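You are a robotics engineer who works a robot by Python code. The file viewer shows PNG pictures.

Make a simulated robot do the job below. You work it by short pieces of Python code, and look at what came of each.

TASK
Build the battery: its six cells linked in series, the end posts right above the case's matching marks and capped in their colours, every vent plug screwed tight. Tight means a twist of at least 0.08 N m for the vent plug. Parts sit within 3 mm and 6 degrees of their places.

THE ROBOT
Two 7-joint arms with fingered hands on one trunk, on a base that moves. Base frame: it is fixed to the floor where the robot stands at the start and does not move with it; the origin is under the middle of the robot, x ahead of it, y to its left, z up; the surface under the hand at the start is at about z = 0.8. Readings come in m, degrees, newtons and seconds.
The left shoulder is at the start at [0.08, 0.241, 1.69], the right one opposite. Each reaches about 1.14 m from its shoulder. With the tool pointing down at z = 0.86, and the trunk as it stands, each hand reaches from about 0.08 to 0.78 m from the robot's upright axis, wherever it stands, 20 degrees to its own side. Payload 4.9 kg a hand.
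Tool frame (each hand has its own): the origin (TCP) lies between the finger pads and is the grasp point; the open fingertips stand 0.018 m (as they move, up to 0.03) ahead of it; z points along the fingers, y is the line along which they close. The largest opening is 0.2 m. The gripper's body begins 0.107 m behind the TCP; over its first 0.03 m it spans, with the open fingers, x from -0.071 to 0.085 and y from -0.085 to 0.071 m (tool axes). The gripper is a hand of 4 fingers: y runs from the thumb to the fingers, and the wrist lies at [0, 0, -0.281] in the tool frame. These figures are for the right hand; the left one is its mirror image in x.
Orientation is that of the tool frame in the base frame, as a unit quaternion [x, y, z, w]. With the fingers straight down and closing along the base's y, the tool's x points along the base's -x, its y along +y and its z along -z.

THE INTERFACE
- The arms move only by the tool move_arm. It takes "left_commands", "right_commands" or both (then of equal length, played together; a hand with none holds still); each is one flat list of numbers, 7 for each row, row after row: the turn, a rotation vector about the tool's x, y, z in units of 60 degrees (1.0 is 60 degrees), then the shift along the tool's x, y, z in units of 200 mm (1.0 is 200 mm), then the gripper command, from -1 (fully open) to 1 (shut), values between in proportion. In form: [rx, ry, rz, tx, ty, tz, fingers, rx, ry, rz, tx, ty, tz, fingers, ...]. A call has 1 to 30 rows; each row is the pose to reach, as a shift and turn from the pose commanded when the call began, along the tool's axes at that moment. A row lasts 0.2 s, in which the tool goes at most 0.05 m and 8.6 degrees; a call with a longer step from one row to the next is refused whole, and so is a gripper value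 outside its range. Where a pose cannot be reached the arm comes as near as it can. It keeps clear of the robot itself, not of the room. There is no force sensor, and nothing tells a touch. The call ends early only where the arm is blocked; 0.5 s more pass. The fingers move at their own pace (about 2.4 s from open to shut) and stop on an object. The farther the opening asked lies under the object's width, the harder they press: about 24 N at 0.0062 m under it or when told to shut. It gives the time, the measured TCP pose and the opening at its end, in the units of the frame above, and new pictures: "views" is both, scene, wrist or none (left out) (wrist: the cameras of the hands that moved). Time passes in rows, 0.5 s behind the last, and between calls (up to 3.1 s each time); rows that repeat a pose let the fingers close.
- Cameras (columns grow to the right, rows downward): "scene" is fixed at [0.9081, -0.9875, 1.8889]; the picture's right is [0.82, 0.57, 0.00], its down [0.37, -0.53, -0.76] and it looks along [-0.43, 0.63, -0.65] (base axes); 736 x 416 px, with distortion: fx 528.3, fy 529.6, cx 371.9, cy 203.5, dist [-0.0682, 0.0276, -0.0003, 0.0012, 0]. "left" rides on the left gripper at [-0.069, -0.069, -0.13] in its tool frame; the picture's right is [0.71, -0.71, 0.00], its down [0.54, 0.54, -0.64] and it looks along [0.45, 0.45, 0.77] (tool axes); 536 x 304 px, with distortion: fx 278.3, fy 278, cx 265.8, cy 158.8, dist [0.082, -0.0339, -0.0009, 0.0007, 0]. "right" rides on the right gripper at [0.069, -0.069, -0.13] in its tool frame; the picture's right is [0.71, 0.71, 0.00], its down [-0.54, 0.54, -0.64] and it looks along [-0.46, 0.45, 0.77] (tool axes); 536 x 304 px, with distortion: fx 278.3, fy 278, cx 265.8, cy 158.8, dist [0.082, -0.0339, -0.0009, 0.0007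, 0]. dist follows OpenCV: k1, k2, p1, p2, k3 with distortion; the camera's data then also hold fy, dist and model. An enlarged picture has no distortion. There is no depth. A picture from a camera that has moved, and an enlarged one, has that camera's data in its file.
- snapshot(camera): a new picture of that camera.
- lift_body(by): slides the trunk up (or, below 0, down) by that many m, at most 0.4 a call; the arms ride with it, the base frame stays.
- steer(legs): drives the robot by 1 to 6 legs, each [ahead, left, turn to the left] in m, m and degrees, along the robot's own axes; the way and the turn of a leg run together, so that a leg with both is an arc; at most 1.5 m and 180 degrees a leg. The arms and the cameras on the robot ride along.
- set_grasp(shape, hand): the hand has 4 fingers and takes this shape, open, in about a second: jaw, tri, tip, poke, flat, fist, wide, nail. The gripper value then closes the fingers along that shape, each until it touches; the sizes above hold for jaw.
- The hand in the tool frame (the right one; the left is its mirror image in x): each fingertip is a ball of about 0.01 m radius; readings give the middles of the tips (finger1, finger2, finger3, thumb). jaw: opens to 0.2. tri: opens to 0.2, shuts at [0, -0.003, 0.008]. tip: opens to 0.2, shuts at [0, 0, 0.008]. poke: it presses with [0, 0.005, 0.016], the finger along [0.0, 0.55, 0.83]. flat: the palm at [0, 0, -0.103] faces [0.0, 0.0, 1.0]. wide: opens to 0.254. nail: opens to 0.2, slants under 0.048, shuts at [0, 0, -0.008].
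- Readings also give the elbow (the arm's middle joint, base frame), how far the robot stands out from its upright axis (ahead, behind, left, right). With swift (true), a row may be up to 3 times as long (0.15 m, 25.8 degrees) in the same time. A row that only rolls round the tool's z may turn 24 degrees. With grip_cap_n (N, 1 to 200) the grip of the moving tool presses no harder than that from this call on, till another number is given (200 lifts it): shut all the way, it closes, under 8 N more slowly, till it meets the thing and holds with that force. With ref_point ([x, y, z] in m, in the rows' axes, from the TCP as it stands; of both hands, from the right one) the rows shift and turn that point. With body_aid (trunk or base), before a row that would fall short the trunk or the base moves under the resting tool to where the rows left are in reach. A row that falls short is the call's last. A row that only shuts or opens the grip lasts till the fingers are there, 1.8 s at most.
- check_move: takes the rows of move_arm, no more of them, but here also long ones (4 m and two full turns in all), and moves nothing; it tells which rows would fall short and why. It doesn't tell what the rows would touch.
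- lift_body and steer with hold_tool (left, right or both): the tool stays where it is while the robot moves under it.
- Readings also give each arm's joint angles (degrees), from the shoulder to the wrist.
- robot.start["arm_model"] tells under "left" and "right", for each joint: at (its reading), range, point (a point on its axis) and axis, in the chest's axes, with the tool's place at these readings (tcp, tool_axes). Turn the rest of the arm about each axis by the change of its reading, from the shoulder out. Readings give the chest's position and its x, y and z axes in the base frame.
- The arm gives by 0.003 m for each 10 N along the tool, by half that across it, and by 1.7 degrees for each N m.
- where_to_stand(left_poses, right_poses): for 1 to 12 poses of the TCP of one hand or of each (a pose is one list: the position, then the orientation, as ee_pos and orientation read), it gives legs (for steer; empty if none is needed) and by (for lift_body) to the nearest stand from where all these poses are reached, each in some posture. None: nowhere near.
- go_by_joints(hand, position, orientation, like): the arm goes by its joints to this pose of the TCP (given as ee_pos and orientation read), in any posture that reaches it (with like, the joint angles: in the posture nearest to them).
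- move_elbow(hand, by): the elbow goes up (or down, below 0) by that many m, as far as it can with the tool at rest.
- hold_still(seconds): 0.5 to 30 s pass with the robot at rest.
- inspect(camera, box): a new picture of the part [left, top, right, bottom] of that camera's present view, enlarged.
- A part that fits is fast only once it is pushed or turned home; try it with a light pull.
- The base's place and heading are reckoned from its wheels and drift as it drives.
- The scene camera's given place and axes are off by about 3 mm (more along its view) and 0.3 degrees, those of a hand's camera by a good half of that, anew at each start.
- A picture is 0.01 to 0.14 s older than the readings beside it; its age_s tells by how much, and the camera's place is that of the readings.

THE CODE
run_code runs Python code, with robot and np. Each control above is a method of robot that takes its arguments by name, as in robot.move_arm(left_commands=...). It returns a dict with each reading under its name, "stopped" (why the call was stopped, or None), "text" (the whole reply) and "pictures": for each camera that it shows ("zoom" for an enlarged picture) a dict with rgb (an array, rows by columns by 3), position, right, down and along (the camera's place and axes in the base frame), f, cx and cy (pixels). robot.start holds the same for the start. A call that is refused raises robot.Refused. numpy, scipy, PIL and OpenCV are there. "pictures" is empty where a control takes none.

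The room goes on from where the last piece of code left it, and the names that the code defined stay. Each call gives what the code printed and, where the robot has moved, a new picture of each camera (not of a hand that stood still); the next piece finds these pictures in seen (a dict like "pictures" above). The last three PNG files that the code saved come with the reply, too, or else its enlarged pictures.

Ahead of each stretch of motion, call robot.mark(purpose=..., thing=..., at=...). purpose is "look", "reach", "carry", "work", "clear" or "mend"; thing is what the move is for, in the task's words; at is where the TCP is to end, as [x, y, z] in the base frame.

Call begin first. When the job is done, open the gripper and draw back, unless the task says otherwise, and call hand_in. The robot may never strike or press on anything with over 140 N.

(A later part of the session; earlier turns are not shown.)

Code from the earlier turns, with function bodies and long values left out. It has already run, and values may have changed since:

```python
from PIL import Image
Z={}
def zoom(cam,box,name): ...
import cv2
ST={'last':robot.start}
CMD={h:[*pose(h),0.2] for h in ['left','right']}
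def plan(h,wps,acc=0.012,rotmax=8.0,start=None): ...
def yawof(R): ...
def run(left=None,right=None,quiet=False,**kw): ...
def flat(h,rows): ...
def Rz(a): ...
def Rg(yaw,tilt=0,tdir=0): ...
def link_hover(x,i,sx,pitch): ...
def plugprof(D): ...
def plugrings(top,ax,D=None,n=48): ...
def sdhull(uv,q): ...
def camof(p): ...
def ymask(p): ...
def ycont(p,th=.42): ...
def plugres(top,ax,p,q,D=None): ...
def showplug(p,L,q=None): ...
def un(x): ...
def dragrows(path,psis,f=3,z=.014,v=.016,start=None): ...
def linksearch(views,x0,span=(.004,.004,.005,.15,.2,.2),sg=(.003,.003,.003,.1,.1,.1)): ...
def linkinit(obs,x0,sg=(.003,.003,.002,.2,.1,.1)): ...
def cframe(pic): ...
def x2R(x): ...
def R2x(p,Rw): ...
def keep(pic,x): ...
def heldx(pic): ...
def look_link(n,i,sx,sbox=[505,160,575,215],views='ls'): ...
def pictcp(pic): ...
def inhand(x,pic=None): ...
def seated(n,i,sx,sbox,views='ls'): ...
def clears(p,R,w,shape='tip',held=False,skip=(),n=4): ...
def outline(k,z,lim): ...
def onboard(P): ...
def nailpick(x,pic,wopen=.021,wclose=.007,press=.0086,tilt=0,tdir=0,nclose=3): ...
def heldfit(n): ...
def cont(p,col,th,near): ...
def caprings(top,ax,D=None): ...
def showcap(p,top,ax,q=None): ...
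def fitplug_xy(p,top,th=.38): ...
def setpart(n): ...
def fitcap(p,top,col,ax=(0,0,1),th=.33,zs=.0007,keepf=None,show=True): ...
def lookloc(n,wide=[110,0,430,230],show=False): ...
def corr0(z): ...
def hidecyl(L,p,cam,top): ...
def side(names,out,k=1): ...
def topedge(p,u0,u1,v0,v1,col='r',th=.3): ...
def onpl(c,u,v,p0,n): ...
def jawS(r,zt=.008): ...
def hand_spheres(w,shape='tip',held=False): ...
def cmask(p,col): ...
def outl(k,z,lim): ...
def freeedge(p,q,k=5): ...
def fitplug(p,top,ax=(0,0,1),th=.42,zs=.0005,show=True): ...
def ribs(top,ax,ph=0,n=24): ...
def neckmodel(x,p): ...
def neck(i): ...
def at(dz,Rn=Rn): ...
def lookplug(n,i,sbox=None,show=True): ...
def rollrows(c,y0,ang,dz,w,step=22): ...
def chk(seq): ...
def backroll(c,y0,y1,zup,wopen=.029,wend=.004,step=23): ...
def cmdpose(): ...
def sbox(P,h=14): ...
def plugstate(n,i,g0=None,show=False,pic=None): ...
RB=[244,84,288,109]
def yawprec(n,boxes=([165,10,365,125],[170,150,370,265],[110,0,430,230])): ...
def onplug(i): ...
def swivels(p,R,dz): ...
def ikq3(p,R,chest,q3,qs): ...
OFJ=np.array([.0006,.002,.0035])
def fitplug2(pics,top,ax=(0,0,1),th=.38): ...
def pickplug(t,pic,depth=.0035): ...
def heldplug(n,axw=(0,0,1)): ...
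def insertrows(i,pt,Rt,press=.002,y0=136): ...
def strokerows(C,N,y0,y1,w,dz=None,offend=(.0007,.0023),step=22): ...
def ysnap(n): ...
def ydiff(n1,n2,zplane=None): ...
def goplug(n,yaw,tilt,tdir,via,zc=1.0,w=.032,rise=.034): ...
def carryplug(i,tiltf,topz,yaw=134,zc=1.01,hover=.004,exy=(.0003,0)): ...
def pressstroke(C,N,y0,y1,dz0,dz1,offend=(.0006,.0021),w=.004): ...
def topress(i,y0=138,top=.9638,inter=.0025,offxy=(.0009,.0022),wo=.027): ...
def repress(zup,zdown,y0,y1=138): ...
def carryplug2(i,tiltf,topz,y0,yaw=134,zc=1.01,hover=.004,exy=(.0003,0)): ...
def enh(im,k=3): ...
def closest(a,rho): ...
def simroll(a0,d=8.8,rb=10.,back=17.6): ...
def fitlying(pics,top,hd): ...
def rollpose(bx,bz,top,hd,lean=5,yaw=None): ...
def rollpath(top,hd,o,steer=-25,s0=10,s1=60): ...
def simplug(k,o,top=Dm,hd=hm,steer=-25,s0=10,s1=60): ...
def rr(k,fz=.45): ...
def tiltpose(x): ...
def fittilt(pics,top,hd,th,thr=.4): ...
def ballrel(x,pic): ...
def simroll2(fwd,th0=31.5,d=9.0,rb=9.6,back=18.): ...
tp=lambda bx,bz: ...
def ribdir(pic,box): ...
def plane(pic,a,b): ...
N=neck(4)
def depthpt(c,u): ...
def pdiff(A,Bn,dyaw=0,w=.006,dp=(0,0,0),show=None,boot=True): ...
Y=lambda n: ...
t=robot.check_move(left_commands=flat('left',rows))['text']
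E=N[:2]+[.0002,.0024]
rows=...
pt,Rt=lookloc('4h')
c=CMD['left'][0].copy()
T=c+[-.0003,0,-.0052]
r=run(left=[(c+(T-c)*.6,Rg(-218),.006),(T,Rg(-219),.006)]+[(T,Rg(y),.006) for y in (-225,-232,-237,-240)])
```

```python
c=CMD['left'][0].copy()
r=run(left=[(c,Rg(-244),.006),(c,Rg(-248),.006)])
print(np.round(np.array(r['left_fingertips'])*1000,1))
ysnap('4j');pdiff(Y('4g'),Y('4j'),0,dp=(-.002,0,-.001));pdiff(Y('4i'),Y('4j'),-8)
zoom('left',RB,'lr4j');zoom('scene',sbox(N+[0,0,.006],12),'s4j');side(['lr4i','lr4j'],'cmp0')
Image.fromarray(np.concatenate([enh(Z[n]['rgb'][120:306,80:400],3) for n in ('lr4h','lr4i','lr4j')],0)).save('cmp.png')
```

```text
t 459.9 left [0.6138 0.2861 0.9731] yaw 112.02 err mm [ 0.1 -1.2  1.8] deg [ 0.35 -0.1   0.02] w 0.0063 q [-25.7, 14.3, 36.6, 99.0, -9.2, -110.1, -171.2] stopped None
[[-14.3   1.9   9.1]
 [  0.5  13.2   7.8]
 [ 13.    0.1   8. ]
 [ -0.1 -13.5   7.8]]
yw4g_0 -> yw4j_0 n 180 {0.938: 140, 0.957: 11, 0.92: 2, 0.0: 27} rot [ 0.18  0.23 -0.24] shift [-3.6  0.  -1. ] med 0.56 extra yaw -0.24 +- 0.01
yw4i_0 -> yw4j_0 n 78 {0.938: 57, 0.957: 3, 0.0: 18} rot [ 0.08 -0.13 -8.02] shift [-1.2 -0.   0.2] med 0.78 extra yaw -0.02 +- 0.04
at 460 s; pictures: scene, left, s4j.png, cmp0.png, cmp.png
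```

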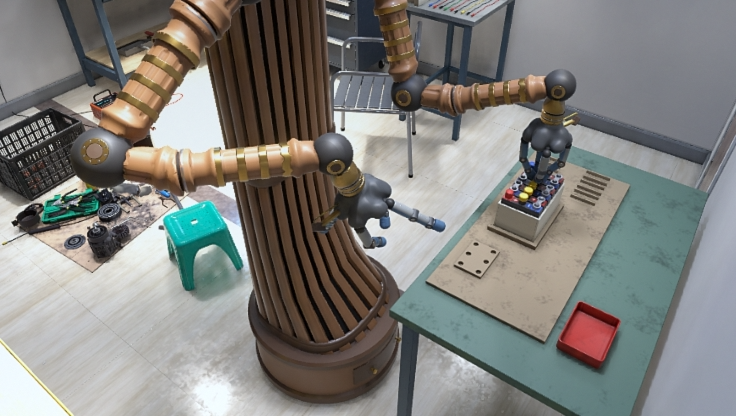

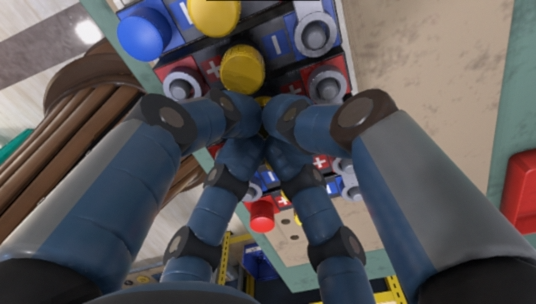

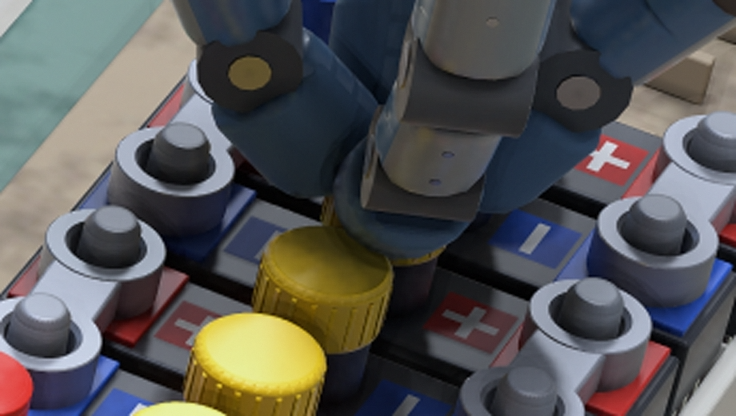

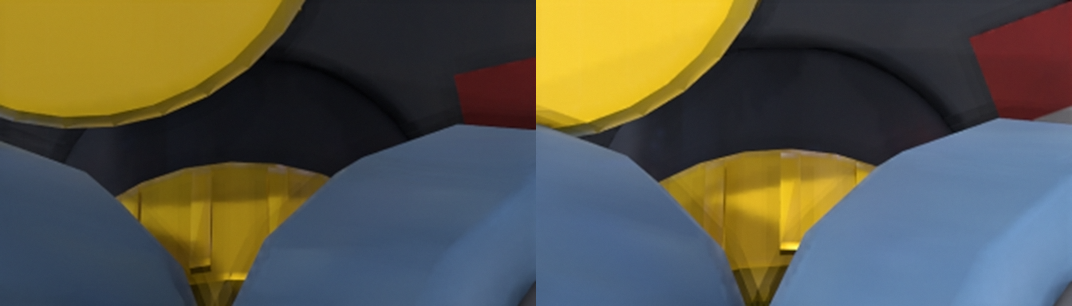

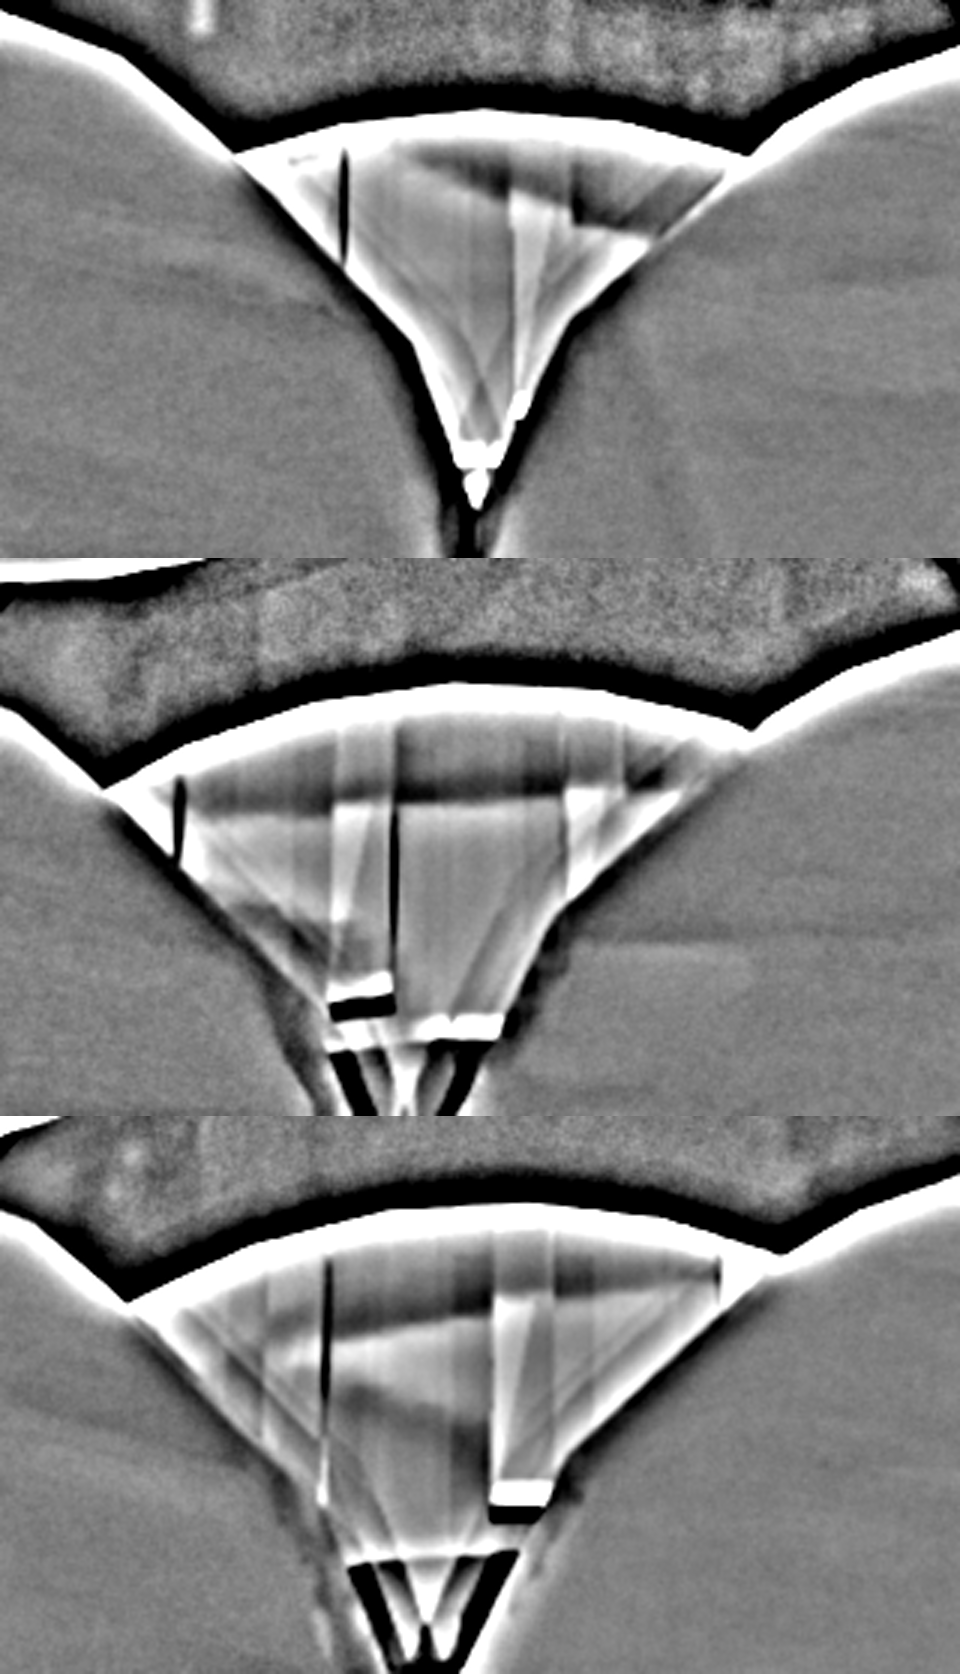

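```python
onplug(4)
for i,ys in ((4,(-68,-75,-80,-90,-100,-108)),(6,(-100,-106,-112,-118,-124,-130,-60,-54,-48)),(1,(-80,-72,-66,-60,-54,-48,-104,-110,-116,-124)),(2,(-75,-80,-90,-100))):
    for zb in (.9535,.952):
        print(i,zb,[(y,[clears(np.r_[neck(i)[:2],zb+.008],Rg(y),w,'tip',False,[f'plug{i}',f'neck{i}'],n=1)[0][:2] for w in (.030,.021)]) for y in ys])
```

```text
4 0.9535 [(-68, [(4.5, 'on_L3'), (6.7, 'on_L3')]), (-75, [(3.0, 'on_L3'), (5.5, 'on_L3')]), (-80, [(2.3, 'on_L3'), (4.9, 'on_L3')]), (-90, [(1.6, 'post4+1'), (4.3, 'on_L3')]), (-100, [(1.9, 'on_L3'), (4.5, 'on_L3')]), (-108, [(2.8, 'on_L3'), (5.3, 'on_L3')])]
4 0.952 [(-68, [(3.4, 'on_L3'), (5.8, 'on_L3')]), (-75, [(1.9, 'on_L3'), (4.5, 'on_L3')]), (-80, [(1.1, 'on_L3'), (3.9, 'on_L3')]), (-90, [(0.4, 'on_L3'), (3.2, 'on_L3')]), (-100, [(0.6, 'on_L3'), (3.5, 'on_L3')]), (-108, [(1.6, 'on_L3'), (4.4, 'on_L3')])]
6 0.9535 [(-100, [(-4.9, 'capB'), (-2.3, 'capB')]), (-106, [(-3.9, 'capB'), (-1.4, 'capB')]), (-112, [(-2.3, 'capB'), (-0.0, 'capB')]), (-118, [(-0.1, 'capB'), (1.7, 'capB')]), (-124, [(2.4, 'capB'), (3.7, 'capB')]), (-130, [(3.2, 'plug5'), (2.0, 'plug5')]), (-60, [(1.7, 'capB'), (3.2, 'capB')]), (-54, [(2.4, 'plug5'), (1.3, 'plug5')]), (-48, [(-0.4, 'plug5'), (-1.2, 'plug5')])]
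6 0.952 [(-100, [(-6.1, 'capB'), (-3.2, 'capB')]), (-106, [(-5.0, 'capB'), (-2.2, 'capB')]), (-112, [(-3.1, 'capB'), (-0.7, 'capB')]), (-118, [(-0.8, 'capB'), (1.1, 'capB')]), (-124, [(1.8, 'capB'), (3.2, 'capB')]), (-130, [(3.1, 'plug5'), (1.9, 'plug5')]), (-60, [(1.1, 'capB'), (2.7, 'capB')]), (-54, [(2.2, 'plug5'), (1.1, 'plug5')]), (-48, [(-0.7, 'plug5'), (-1.4, 'plug5')])]
1 0.9535 [(-80, [(-4.4, 'capR'), (-1.9, 'capR')]), (-72, [(-2.7, 'capR'), (-0.4, 'capR')]), (-66, [(-0.7, 'capR'), (1.3, 'capR')]), (-60, [(1.7, 'capR'), (3.2, 'capR')]), (-54, [(3.8, 'plug2'), (2.6, 'plug2')]), (-48, [(0.9, 'plug2'), (0.1, 'plug2')]), (-104, [(-4.1, 'capR'), (-1.6, 'capR')]), (-110, [(-2.7, 'capR'), (-0.4, 'capR')]), (-116, [(-0.7, 'capR'), (1.3, 'capR')]), (-124, [(2.6, 'capR'), (3.9, 'capR')])]
1 0.952 [(-80, [(-5.6, 'capR'), (-2.8, 'capR')]), (-72, [(-3.6, 'capR'), (-1.1, 'capR')]), (-66, [(-1.5, 'capR'), (0.6, 'capR')]), (-60, [(1.1, 'capR'), (2.6, 'capR')]), (-54, [(3.7, 'plug2'), (2.5, 'plug2')]), (-48, [(0.8, 'plug2'), (-0.0, 'plug2')]), (-104, [(-5.2, 'capR'), (-2.4, 'capR')]), (-110, [(-3.6, 'capR'), (-1.1, 'capR')]), (-116, [(-1.5, 'capR'), (0.6, 'capR')]), (-124, [(2.0, 'capR'), (3.4, 'capR')])]
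2 0.9535 [(-75, [(2.9, 'on_L1'), (5.4, 'on_L1')]), (-80, [(2.2, 'on_L1'), (4.8, 'on_L1')]), (-90, [(1.4, 'post2+1'), (4.3, 'on_L1')]), (-100, [(1.9, 'post2+1'), (4.6, 'on_L1')])]
2 0.952 [(-75, [(1.7, 'on_L1'), (4.4, 'on_L1')]), (-80, [(1.0, 'on_L1'), (3.8, 'on_L1')]), (-90, [(0.2, 'post2+1'), (3.2, 'on_L1')]), (-100, [(0.7, 'on_L1'), (3.6, 'on_L1')])]
at 460 s; pictures: none, as the robot has not moved
```

```python
c,R,w=CMD['left'];c=c.copy();Pc=N[:2]+[.0005,.0005];G4=np.r_[Pc,.9612]+[.0002,.0018,.0033]
rows=[(np.r_[c[:2],z],Rg(y),w_) for z,y,w_ in ((.977,-248,.006),(.986,-244,.010),(.997,-228,.022),(1.007,-208,.036),(1.014,-188,.05),(1.017,-172,.06))]
robot.mark(purpose='reach',thing='vent plug of cell 4',at=[float(v) for v in G4])
r=run(left=rows,swift=True)
r=robot.set_grasp(shape='tip',hand='left');ST['last']=r;CMD['left'][2]=.2;print(r['left_shape'],r['left_grip_width'],r['left_ee_pos'])
c=CMD['left'][0].copy()
rows=plan('left',[dict(p=np.r_[G4[:2],1.004],R=Rg(-100),w=.07,b=.005),dict(p=G4+[0,0,.022],R=Rg(-78),w=.031,b=.005),dict(p=G4+[0,0,.014],w=.030,v=.012)],rotmax=12)
cl=[clears(p-OFJ,R_,w_+.02*(w_>.031),'tip',False,[],n=1)[0][:2] for p,R_,w_ in rows];print(len(rows),cl)
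if min(cl)[0]>3:
    r=run(left=rows,swift=True,grip_cap_n=20)
    print(np.round(np.array(r['left_fingertips'])*1000,1))
    zoom('left',[215,80,325,190],'lp4');t4=fitplug('lp4',np.r_[Pc,.9573],zs=.00005);zoom('scene',sbox(N+[0,0,.006],12),'s4k')
```

```text
t 461.6 left [0.6148 0.2866 1.0151] yaw -171.74 err mm [ 1.1 -0.7 -1.9] deg [-0.1  -0.24  0.26] w 0.0561 q [-35.8, 19.0, 50.3, 103.1, -15.7, -114.3, -101.5] stopped None
tip 0.19 [0.6151, 0.2864, 1.015]
14 [(40.3, 'plug1'), (41.2, 'plug1'), (42.8, 'capB'), (38.5, 'capB'), (36.7, 'capB'), (37.0, 'capB'), (39.5, 'capB'), (39.1, 'post3+1'), (37.8, 'post4+1'), (31.7, 'post4+1'), (24.7, 'post4+1'), (19.8, 'post4+1'), (17.3, 'post4+1'), (5.9, 'plug4')]
t 465.9 left [0.615  0.2855 0.9752] yaw -78.07 err mm [ 0.5 -1.7 -3.3] deg [-0.25  0.06 -0.07] w 0.0368 q [-50.2, 27.6, 74.5, 99.3, -27.2, -105.3, -18.3] stopped None
[[-146.1    0.2  -12.9]
 [   0.2   21.6    7.5]
 [ 146.1    0.2  -13.4]
 [  -0.6  -27.8    6.9]]
plug [0.6135 0.2864 0.9573] rel [ -0.8   0.1 -17.4] tool [ 0.3 -0.8 17.4] pictcp-cmd [ 0.   0.3 -1.2] n 154 med 0.78
at 466 s; pictures: scene, left, lp4.png, s4k.png
```

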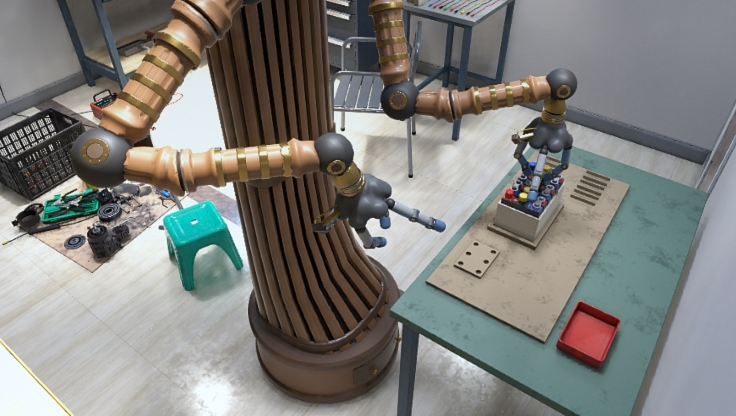

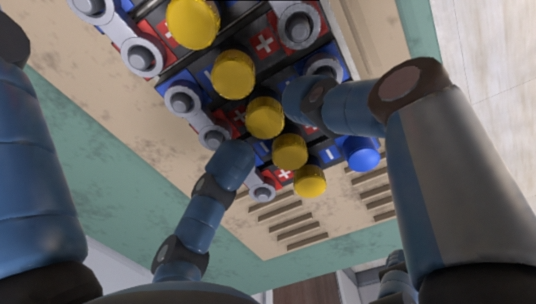

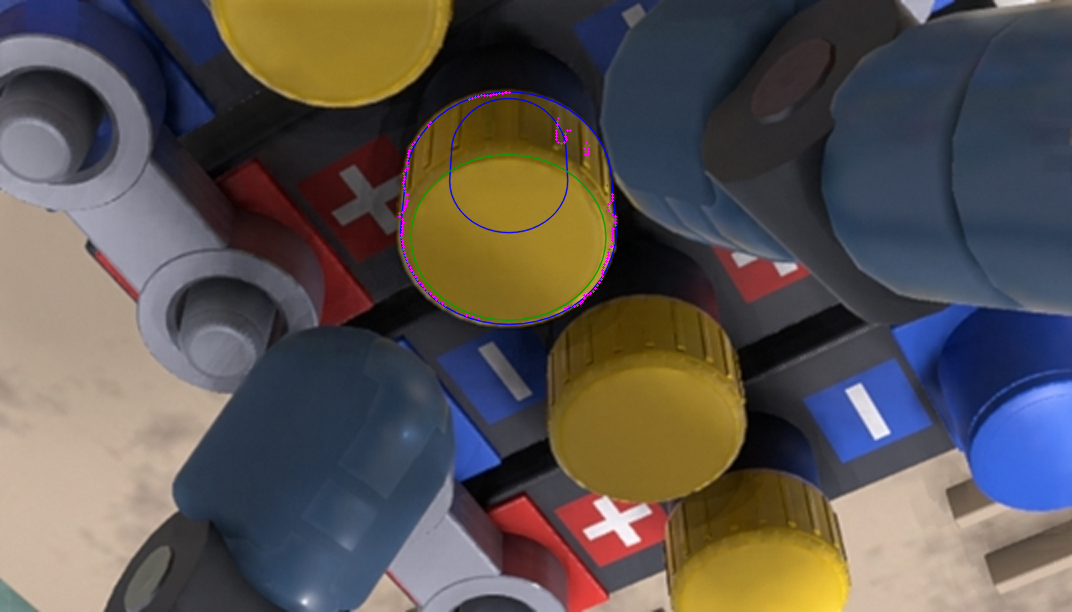

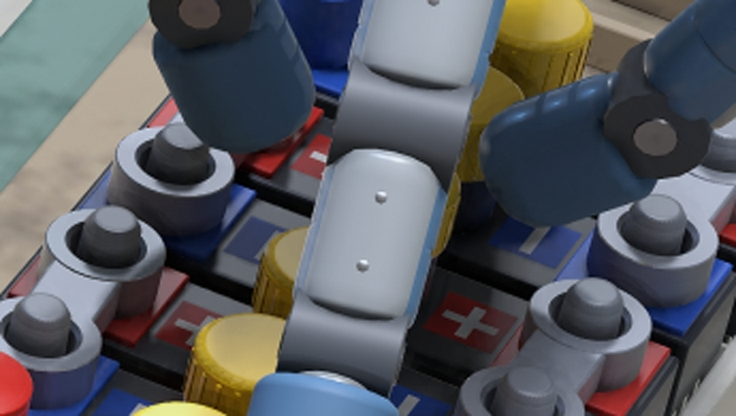

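```python
s=robot.snapshot(camera='left');tp_=np.array(s['left_fingertips']) if 'left_fingertips' in s else None;print(None if tp_ is None else (tp_*1000).round(1),s.get('left_grip_width'))
c,R,w=CMD['left'];T=np.r_[c[:2]+[-.0002,.0001],.9645]
if tp_ is not None and tp_[1,1]>.0228 and tp_[3,1]>-.0268:
    r=run(left=[(np.r_[T[:2],z],R,.030) for z in (.974,.968,T[2])]+[(T,R,.010)]*2,grip_cap_n=20)
    print(np.round(np.array(r['left_fingertips'])*1000,1));zoom('left',[238,98,294,154],'lq4a');ysnap('4l')
    robot.mark(purpose='work',thing='vent plug of cell 4',at=[float(v) for v in T])
    r=run(left=[(T,Rg(y),.010) for y in (-83,-91,-98,-102)])
    print(np.round(np.array(r['left_fingertips'])*1000,1));zoom('left',[238,98,294,154],'lq4b');ysnap('4m');side(['lq4a','lq4b'],'cmp0',1.5)
```

```text
None None
at 466 s; pictures: none, as the robot has not moved
```

```python
r=run(left=[(np.r_[T[:2],.9745],R,.030)],grip_cap_n=20);tp_=np.array(r['left_fingertips']);print((tp_*1000).round(1))
if tp_[1,1]>.0228 and tp_[3,1]>-.0268:
    r=run(left=[(np.r_[T[:2],z],R,.030) for z in (.968,T[2])]+[(T,R,.010)]*2,grip_cap_n=20)
    print(np.round(np.array(r['left_fingertips'])*1000,1));zoom('left',[238,98,294,154],'lq4a');ysnap('4l')
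    robot.mark(purpose='work',thing='vent plug of cell 4',at=[float(v) for v in T])
    r=run(left=[(T,Rg(y),.010) for y in (-83,-91,-98,-102)])
    print(np.round(np.array(r['left_fingertips'])*1000,1));zoom('left',[238,98,294,154],'lq4b');ysnap('4m');side(['lq4a','lq4b'],'cmp0',1.5)
```

```text
t 466.7 left [0.6158 0.2864 0.9712] yaw -78.07 err mm [ 1.5 -0.9 -3.3] deg [-0.16 -0.02 -0.07] w 0.03 q [-50.4, 27.3, 74.7, 98.9, -26.9, -104.8, -18.1] stopped None
[[-146.1    0.2  -12.9]
 [  -0.6   24.4    8.1]
 [ 143.7   -0.2  -11.7]
 [   0.4  -25.     7.9]]
t 468.9 left [0.6152 0.2864 0.9603] yaw -78.23 err mm [ 0.9 -0.9 -4.2] deg [-0.16 -0.02 -0.23] w 0.0176 q [-50.5, 26.9, 74.9, 97.8, -26.4, -103.7, -17.6] stopped None
[[-127.4    0.6    1.2]
 [   0.    18.     7.9]
 [ 126.9    0.7    0.8]
 [  -0.5  -18.5    7.3]]
t 470.2 left [0.6139 0.2849 0.9619] yaw -101.77 err mm [-0.4 -2.4 -2.6] deg [-0.11 -0.23  0.23] w 0.0181 q [-48.4, 23.3, 69.5, 98.0, -22.3, -105.2, -37.6] stopped None
[[-116.3   -0.4    6.7]
 [   3.8   17.9    7.5]
 [ 116.6   -0.2    6.6]
 [  -0.5  -18.5    7.3]]
at 470 s; pictures: scene, left, yw4m_2.png, yw4m_3.png, cmp0.png
```

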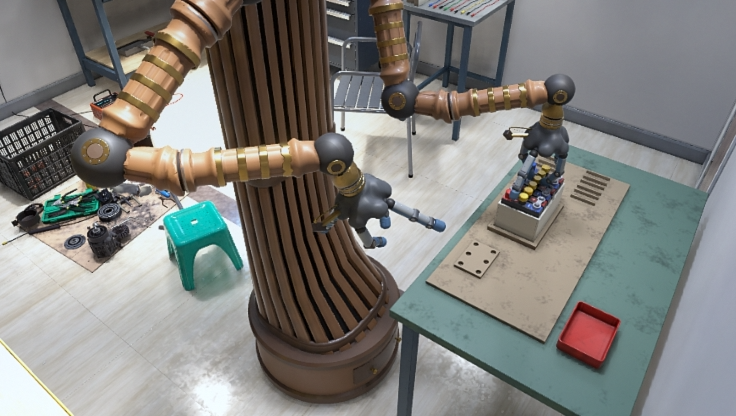

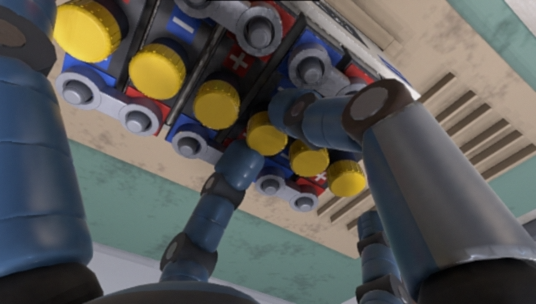

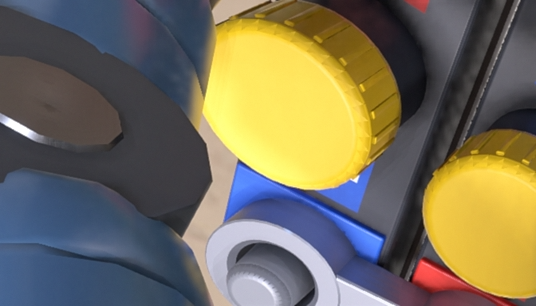

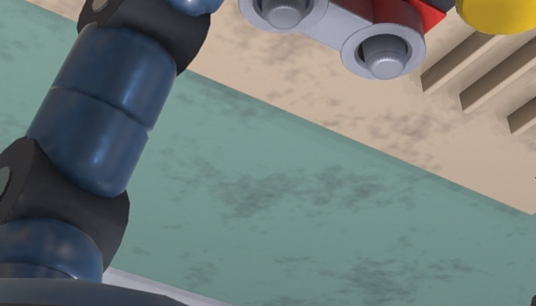

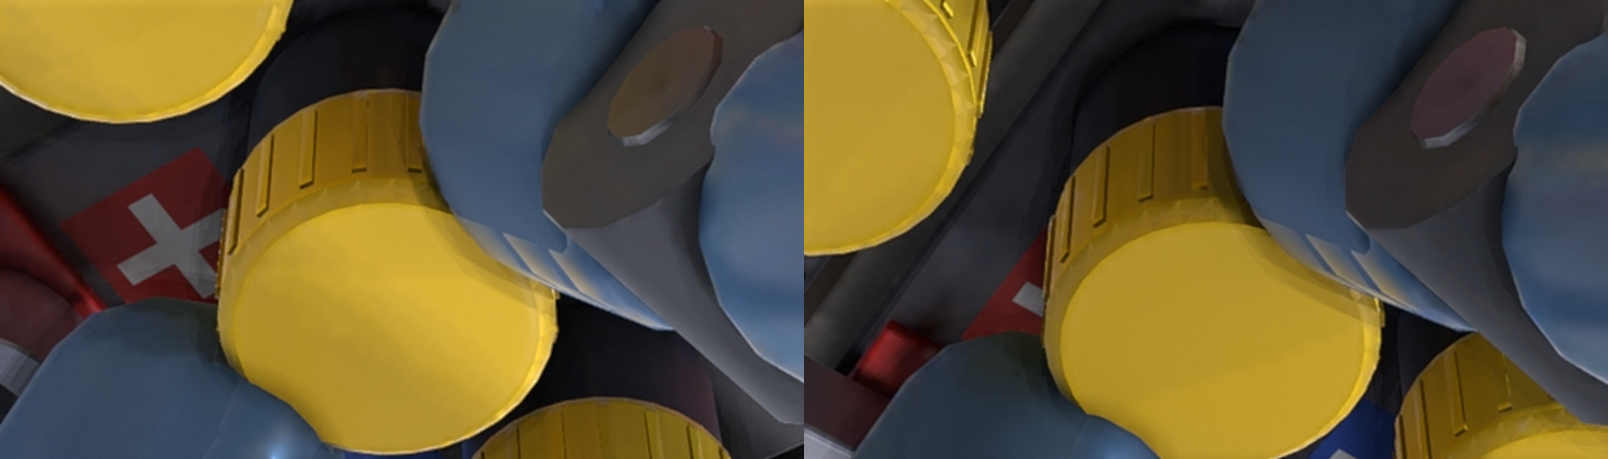

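```python
c,R,w=CMD['left']
r=run(left=[(c,R,.029)])
print(np.round(np.array(r['left_fingertips'])*1000,1));ysnap('4n');zoom('left',[238,98,294,154],'lq4c')
_hsj=hand_spheres
def pdiff_tip(*a,**k):
    global hand_spheres
    hand_spheres=lambda w,shape='tip',held=False:(lambda A,B_:(np.r_[A[0],B_[0]],None))(_hsj(w,'tip',True),_hsj(w,'tip',False))
    try: return pdiff(*a,**k)
    finally: hand_spheres=_hsj
pdiff_tip(Y('4n'),Y('4m'),0,w=.03,dp=(-.001,-.001,0));side(['lq4b','lq4c'],'cmp0',1.5)
```

```text
t 471.5 left [0.616  0.2858 0.961 ] yaw -102.09 err mm [ 1.7 -1.5 -3.5] deg [ 0.04 -0.41 -0.09] w 0.0283 q [-48.4, 23.2, 69.5, 98.1, -22.2, -105.0, -37.8] stopped None
[[-131.8   -0.4   -1.5]
 [   2.    24.5    8. ]
 [ 132.     0.2   -2.5]
 [  -0.1  -24.2    7.3]]
yw4n_0 -> yw4m_0 n 285 {0.938: 172, 0.92: 34, 0.8135: 47, 0.957: 31, 0.0: 1} rot [-0.14  0.15  0.15] shift [-0.4 -1.1 -0.2] med 0.35 extra yaw 0.15 +- 0.01
at 472 s; pictures: scene, left, yw4n_3.png, lq4c.png, cmp0.png
```

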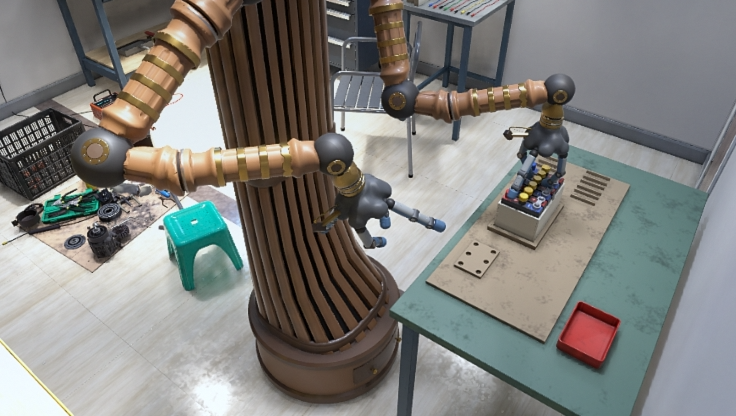

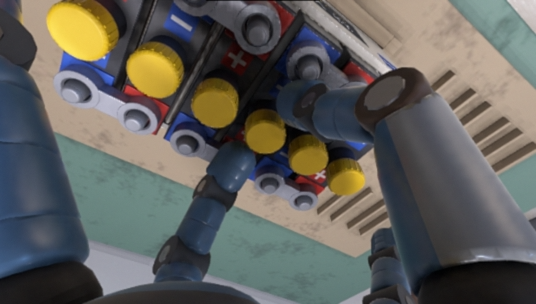

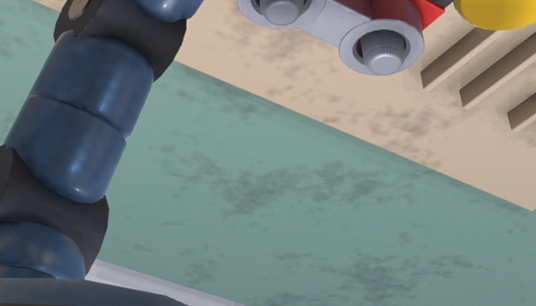

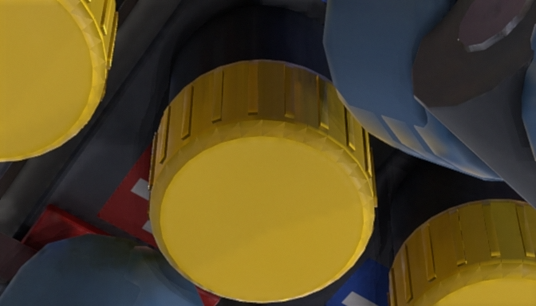

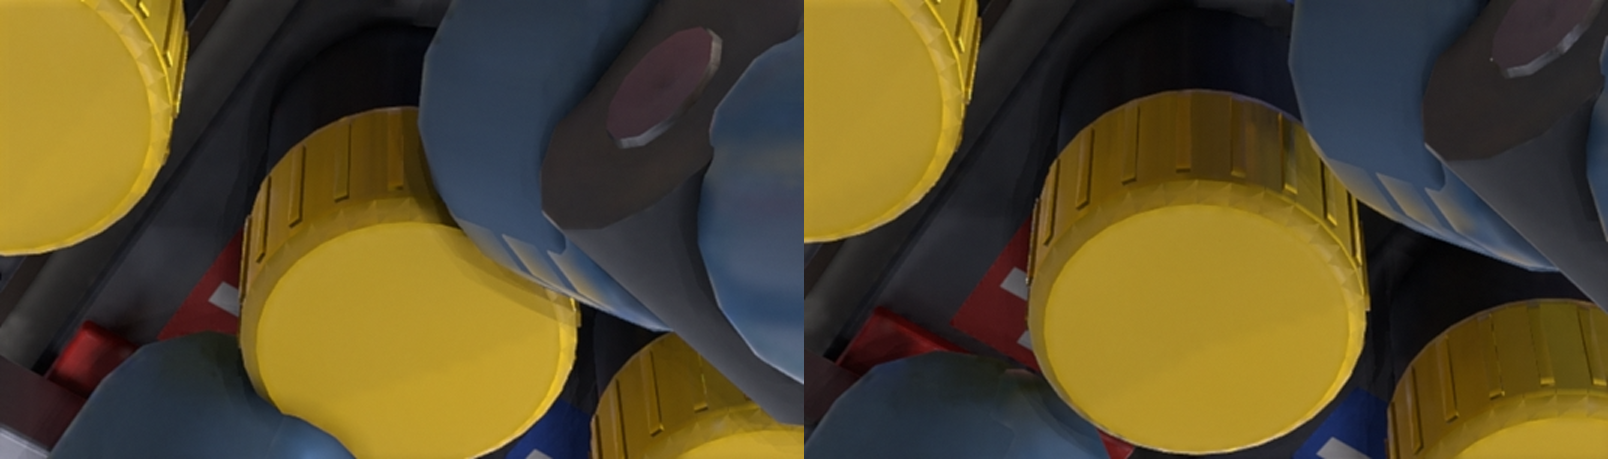

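```python
c,R,w=CMD['left'];T=c+[-.0003,0,0]
rows=[(T+[0,0,.001],Rg(y),.029) for y in (-96,-84,-74)]+[(T,Rg(-72),.029)]
r=run(left=rows,grip_cap_n=17);zoom('left',[238,98,294,154],'lq4d');print(np.round(np.array(r['left_fingertips'])*1000,1))
r=run(left=[(T,Rg(-72),.011)]+[(T,Rg(y),.011) for y in (-76,-84,-92,-100,-104)],grip_cap_n=17)
print(np.round(np.array(r['left_fingertips'])*1000,1));zoom('left',[238,98,294,154],'lq4e');ysnap('4o')
pdiff_tip(Y('4n'),Y('4o'),-2,w=.03,dp=(-.001,-.001,0))
Image.fromarray(np.concatenate([enh(Z[n]['rgb'][30:200,130:400],4) for n in ('lq4d','lq4e')],0)).save('cmp.png')
```

```text
t 472.8 left [0.6157 0.2869 0.9624] yaw -72.02 err mm [ 1.7 -0.4 -2.1] deg [ 0.05 -0.32 -0.02] w 0.0283 q [-51.5, 28.0, 76.8, 98.1, -27.8, -103.0, -12.6] stopped None
[[-141.9    0.    -9.4]
 [  -0.1   24.2    8.2]
 [ 143.2    0.5  -10.8]
 [   0.   -24.4    9.3]]
t 475.1 left [0.6138 0.285  0.9615] yaw -103.90 err mm [-0.2 -2.3 -3. ] deg [ 0.3 -0.2  0.1] w 0.0218 q [-48.1, 22.8, 68.6, 98.0, -22.0, -105.2, -38.9] stopped None
[[-115.9    0.     6.3]
 [   6.6   18.7    6.9]
 [ 120.     0.4    4.2]
 [   0.8  -18.5    7.1]]
yw4n_0 -> yw4o_0 n 267 {0.938: 169, 0.92: 35, 0.8135: 35, 0.957: 28} rot [ 0.49  0.34 -1.69] shift [-0.8 -0.8 -0.6] med 0.7 extra yaw 0.31 +- 0.03
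at 475 s; pictures: scene, left, yw4o_2.png, yw4o_3.png, cmp.png
```

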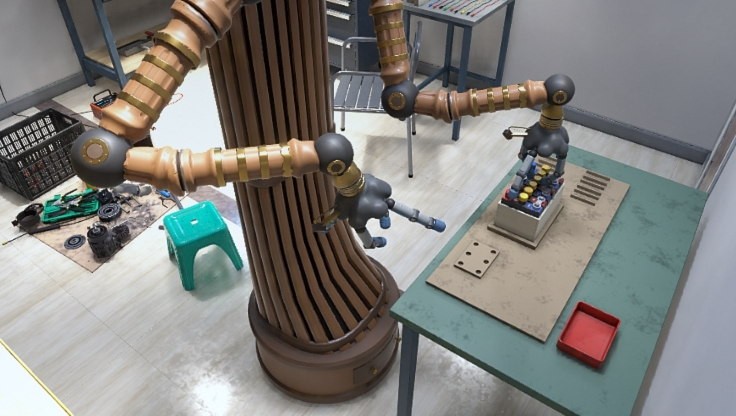

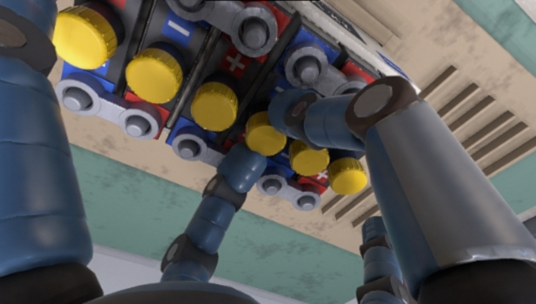

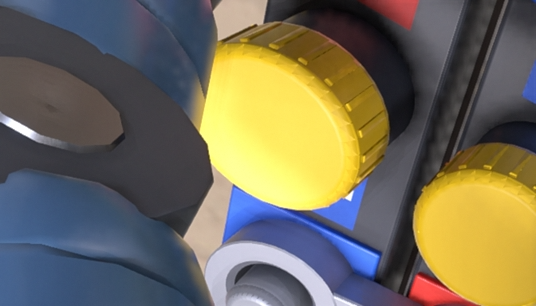

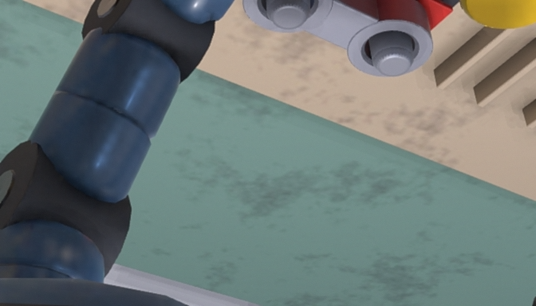

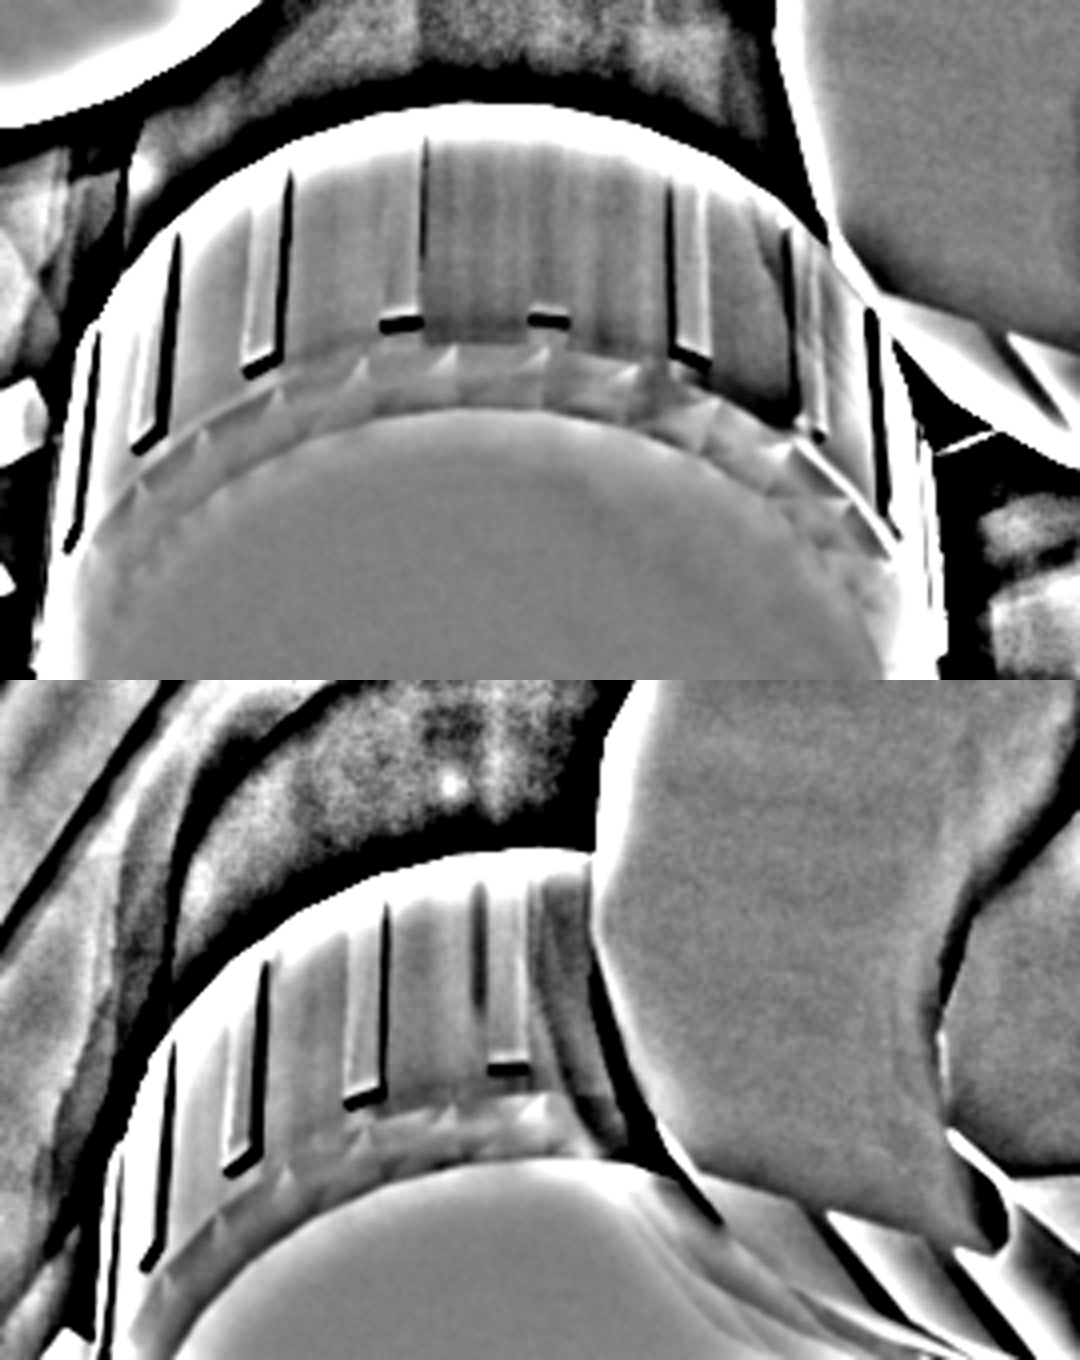

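```python
c,R,w=CMD['left'];c=c.copy()
robot.mark(purpose='clear',thing='vent plug of cell 4',at=[float(v) for v in c+[0,0,.025]])
r=run(left=[(c,R,.028)]);ysnap('4p');pdiff_tip(Y('4p'),Y('4o'),0,w=.03,dp=(-.001,-.001,0));print(np.round(np.array(r['left_fingertips'])*1000,1))
Image.fromarray(np.concatenate([enh(Z[n]['rgb'][30:200,130:400],3) for n in ('lq4a','lq4b','lq4c')],0)).save('cmp.png')
N=neck(6);G6=np.r_[N[:2]+[.0001,-.0002],.9620]+[-.0002,.0010,.0030]
rows=plan('left',[dict(p=c+[0,0,.030],v=.02,b=.014),dict(p=G6+[0,0,.030],R=Rg(-120.5),v=.035,b=.014),dict(p=G6+[0,0,.014],v=.015)],rotmax=8)
cl=[clears(p-OFJ,R_,w_,'tip',False,[],n=1)[0][:2] for p,R_,w_ in rows];print(cl)
if min(cl)[0]>2:
    robot.mark(purpose='reach',thing='vent plug of cell 6',at=[float(v) for v in G6])
    r=run(left=rows)
    print(np.round(np.array(r['left_fingertips'])*1000,1))
    zoom('left',[215,80,325,190],'lp6t');t6=fitplug('lp6t',np.r_[N[:2],.9573],zs=.00005)
```

```text
t 475.9 left [0.6142 0.2858 0.9619] yaw -104.06 err mm [ 0.2 -1.5 -2.6] deg [ 0.39 -0.13 -0.06] w 0.0257 q [-48.0, 22.7, 68.5, 98.1, -21.9, -105.2, -39.2] stopped None
yw4p_0 -> yw4o_0 n 264 {0.92: 32, 0.938: 144, 0.8: 2, 0.8135: 57, 0.957: 29} rot [-0.07  0.12  0.2 ] shift [-0.1 -1.7  0.1] med 0.4 extra yaw 0.2 +- 0.01
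[[-115.9    0.     6.3]
 [   6.2   21.     7. ]
 [ 121.1    0.3    5. ]
 [   0.6  -20.     7.4]]
[(4.4, 'plug4'), (16.5, 'plug4'), (18.0, 'plug5'), (17.9, 'plug6'), (12.8, 'plug6'), (5.6, 'plug6')]
t 477.7 left [0.6166 0.3496 0.9755] yaw -120.51 err mm [ 0.7 -2.5 -3.5] deg [ 0.    0.   -0.01] w 0.0282 q [-35.9, 23.2, 62.2, 97.3, -21.2, -107.3, -61.5] stopped None
[[-145.1    0.4  -12.8]
 [   1.    24.2    7.8]
 [ 146.    -0.1  -13.1]
 [  -0.3  -23.9    7.6]]
plug [0.6161 0.3533 0.9573] rel [ -0.3   1.8 -18.4] tool [ 1.4 -1.2 18.4] pictcp-cmd [ 0.8  0.7 -0.7] n 135 med 0.26
at 478 s; pictures: scene, left, yw4p_3.png, cmp.png, lp6t.png
```

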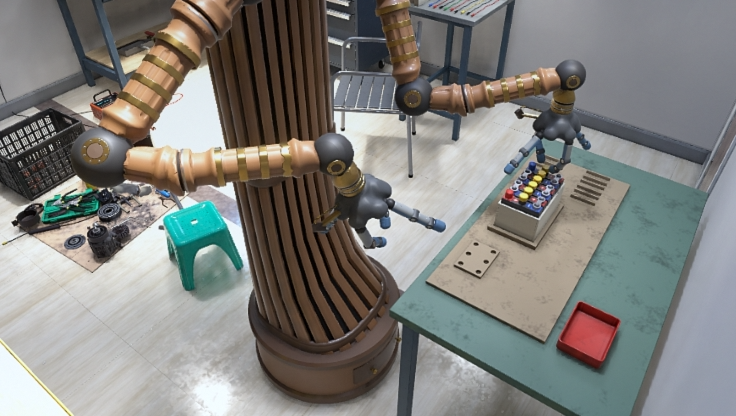

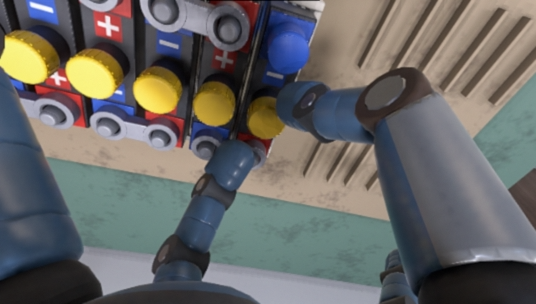

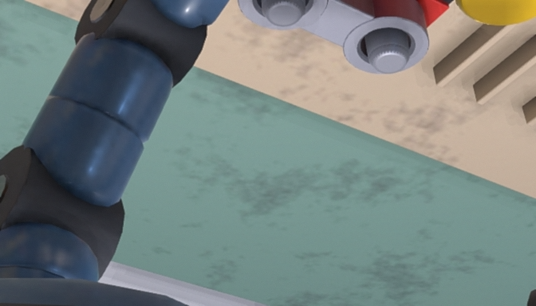

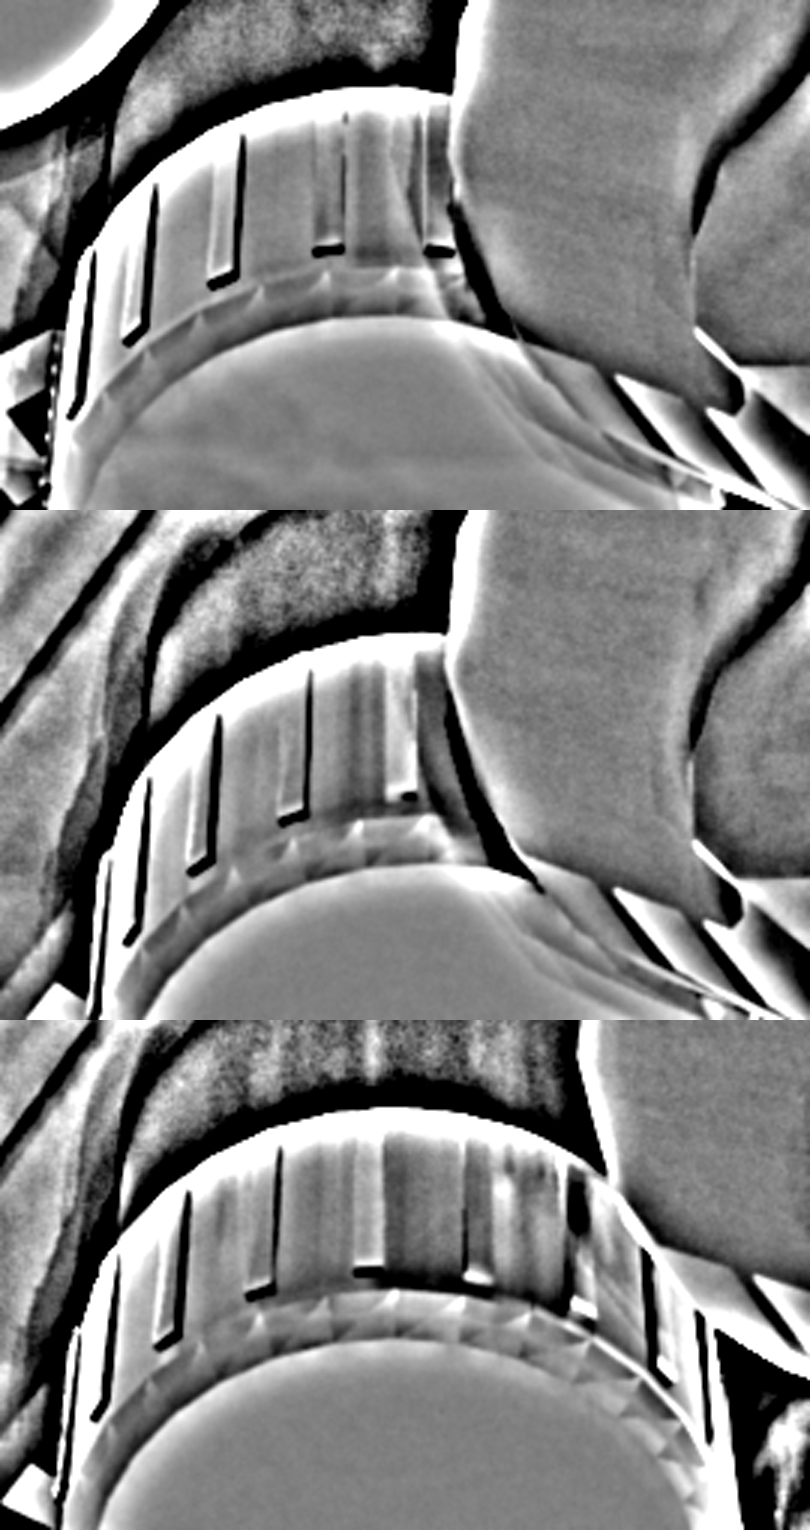

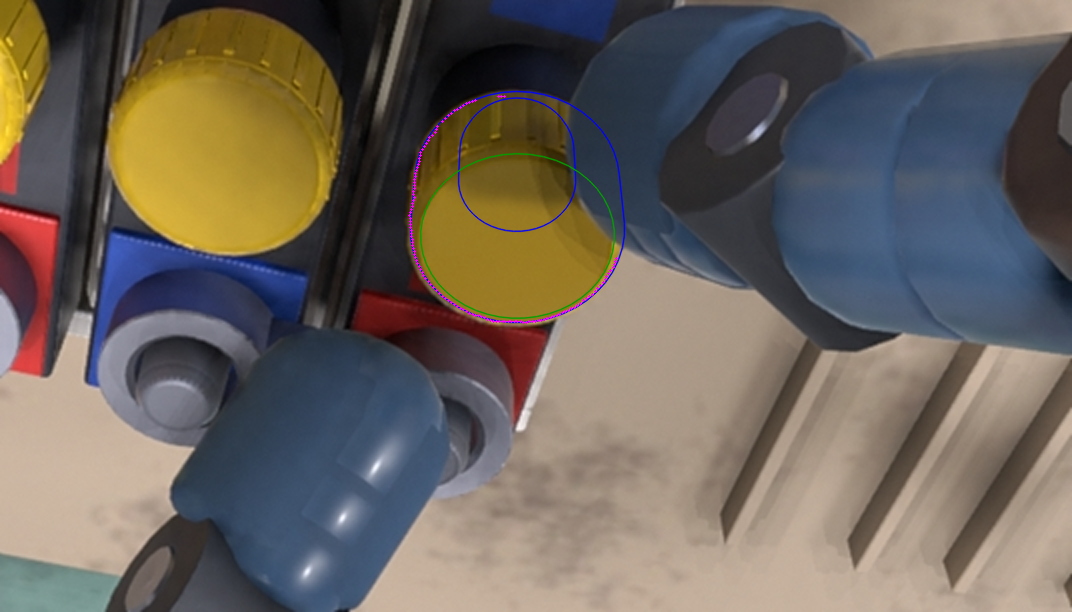

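```python
c,R,w=CMD['left'];T=np.r_[c[:2]+[-.0001,.0014],.9652]
r=run(left=[(np.r_[T[:2],z],R,.028) for z in (.975,.969,T[2])],grip_cap_n=17);zoom('left',[238,98,294,154],'lq6a')
robot.mark(purpose='work',thing='vent plug of cell 6',at=[float(v) for v in T])
r=run(left=[(T,R,.011)]+[(T,Rg(y),.011) for y in (-124.5,-132.5,-140.5,-146,-148.5)],grip_cap_n=17)
print(np.round(np.array(r['left_fingertips'])*1000,1));zoom('left',[238,98,294,154],'lq6b');ysnap('6r')
Image.fromarray(np.concatenate([enh(Z[n]['rgb'][30:200,130:400],4) for n in ('lq6a','lq6b')],0)).save('cmp.png')
```

```text
t 478.6 left [0.6171 0.3533 0.9628] yaw -120.51 err mm [ 1.3 -0.2 -2.4] deg [-0.06  0.1  -0.01] w 0.0282 q [-35.6, 22.7, 62.4, 95.8, -20.6, -105.7, -61.1] stopped None
t 480.5 left [0.6161 0.3513 0.9623] yaw -148.06 err mm [ 0.3 -2.2 -2.9] deg [0.   0.   0.44] w 0.0202 q [-31.9, 20.0, 56.0, 95.9, -17.1, -106.6, -85.6] stopped None
[[-116.8   -0.2    4.8]
 [   4.8   17.5    7.8]
 [ 117.3   -0.2    4.6]
 [  -0.5  -18.5    6.8]]
at 481 s; pictures: scene, left, yw6r_2.png, yw6r_3.png, cmp.png
```

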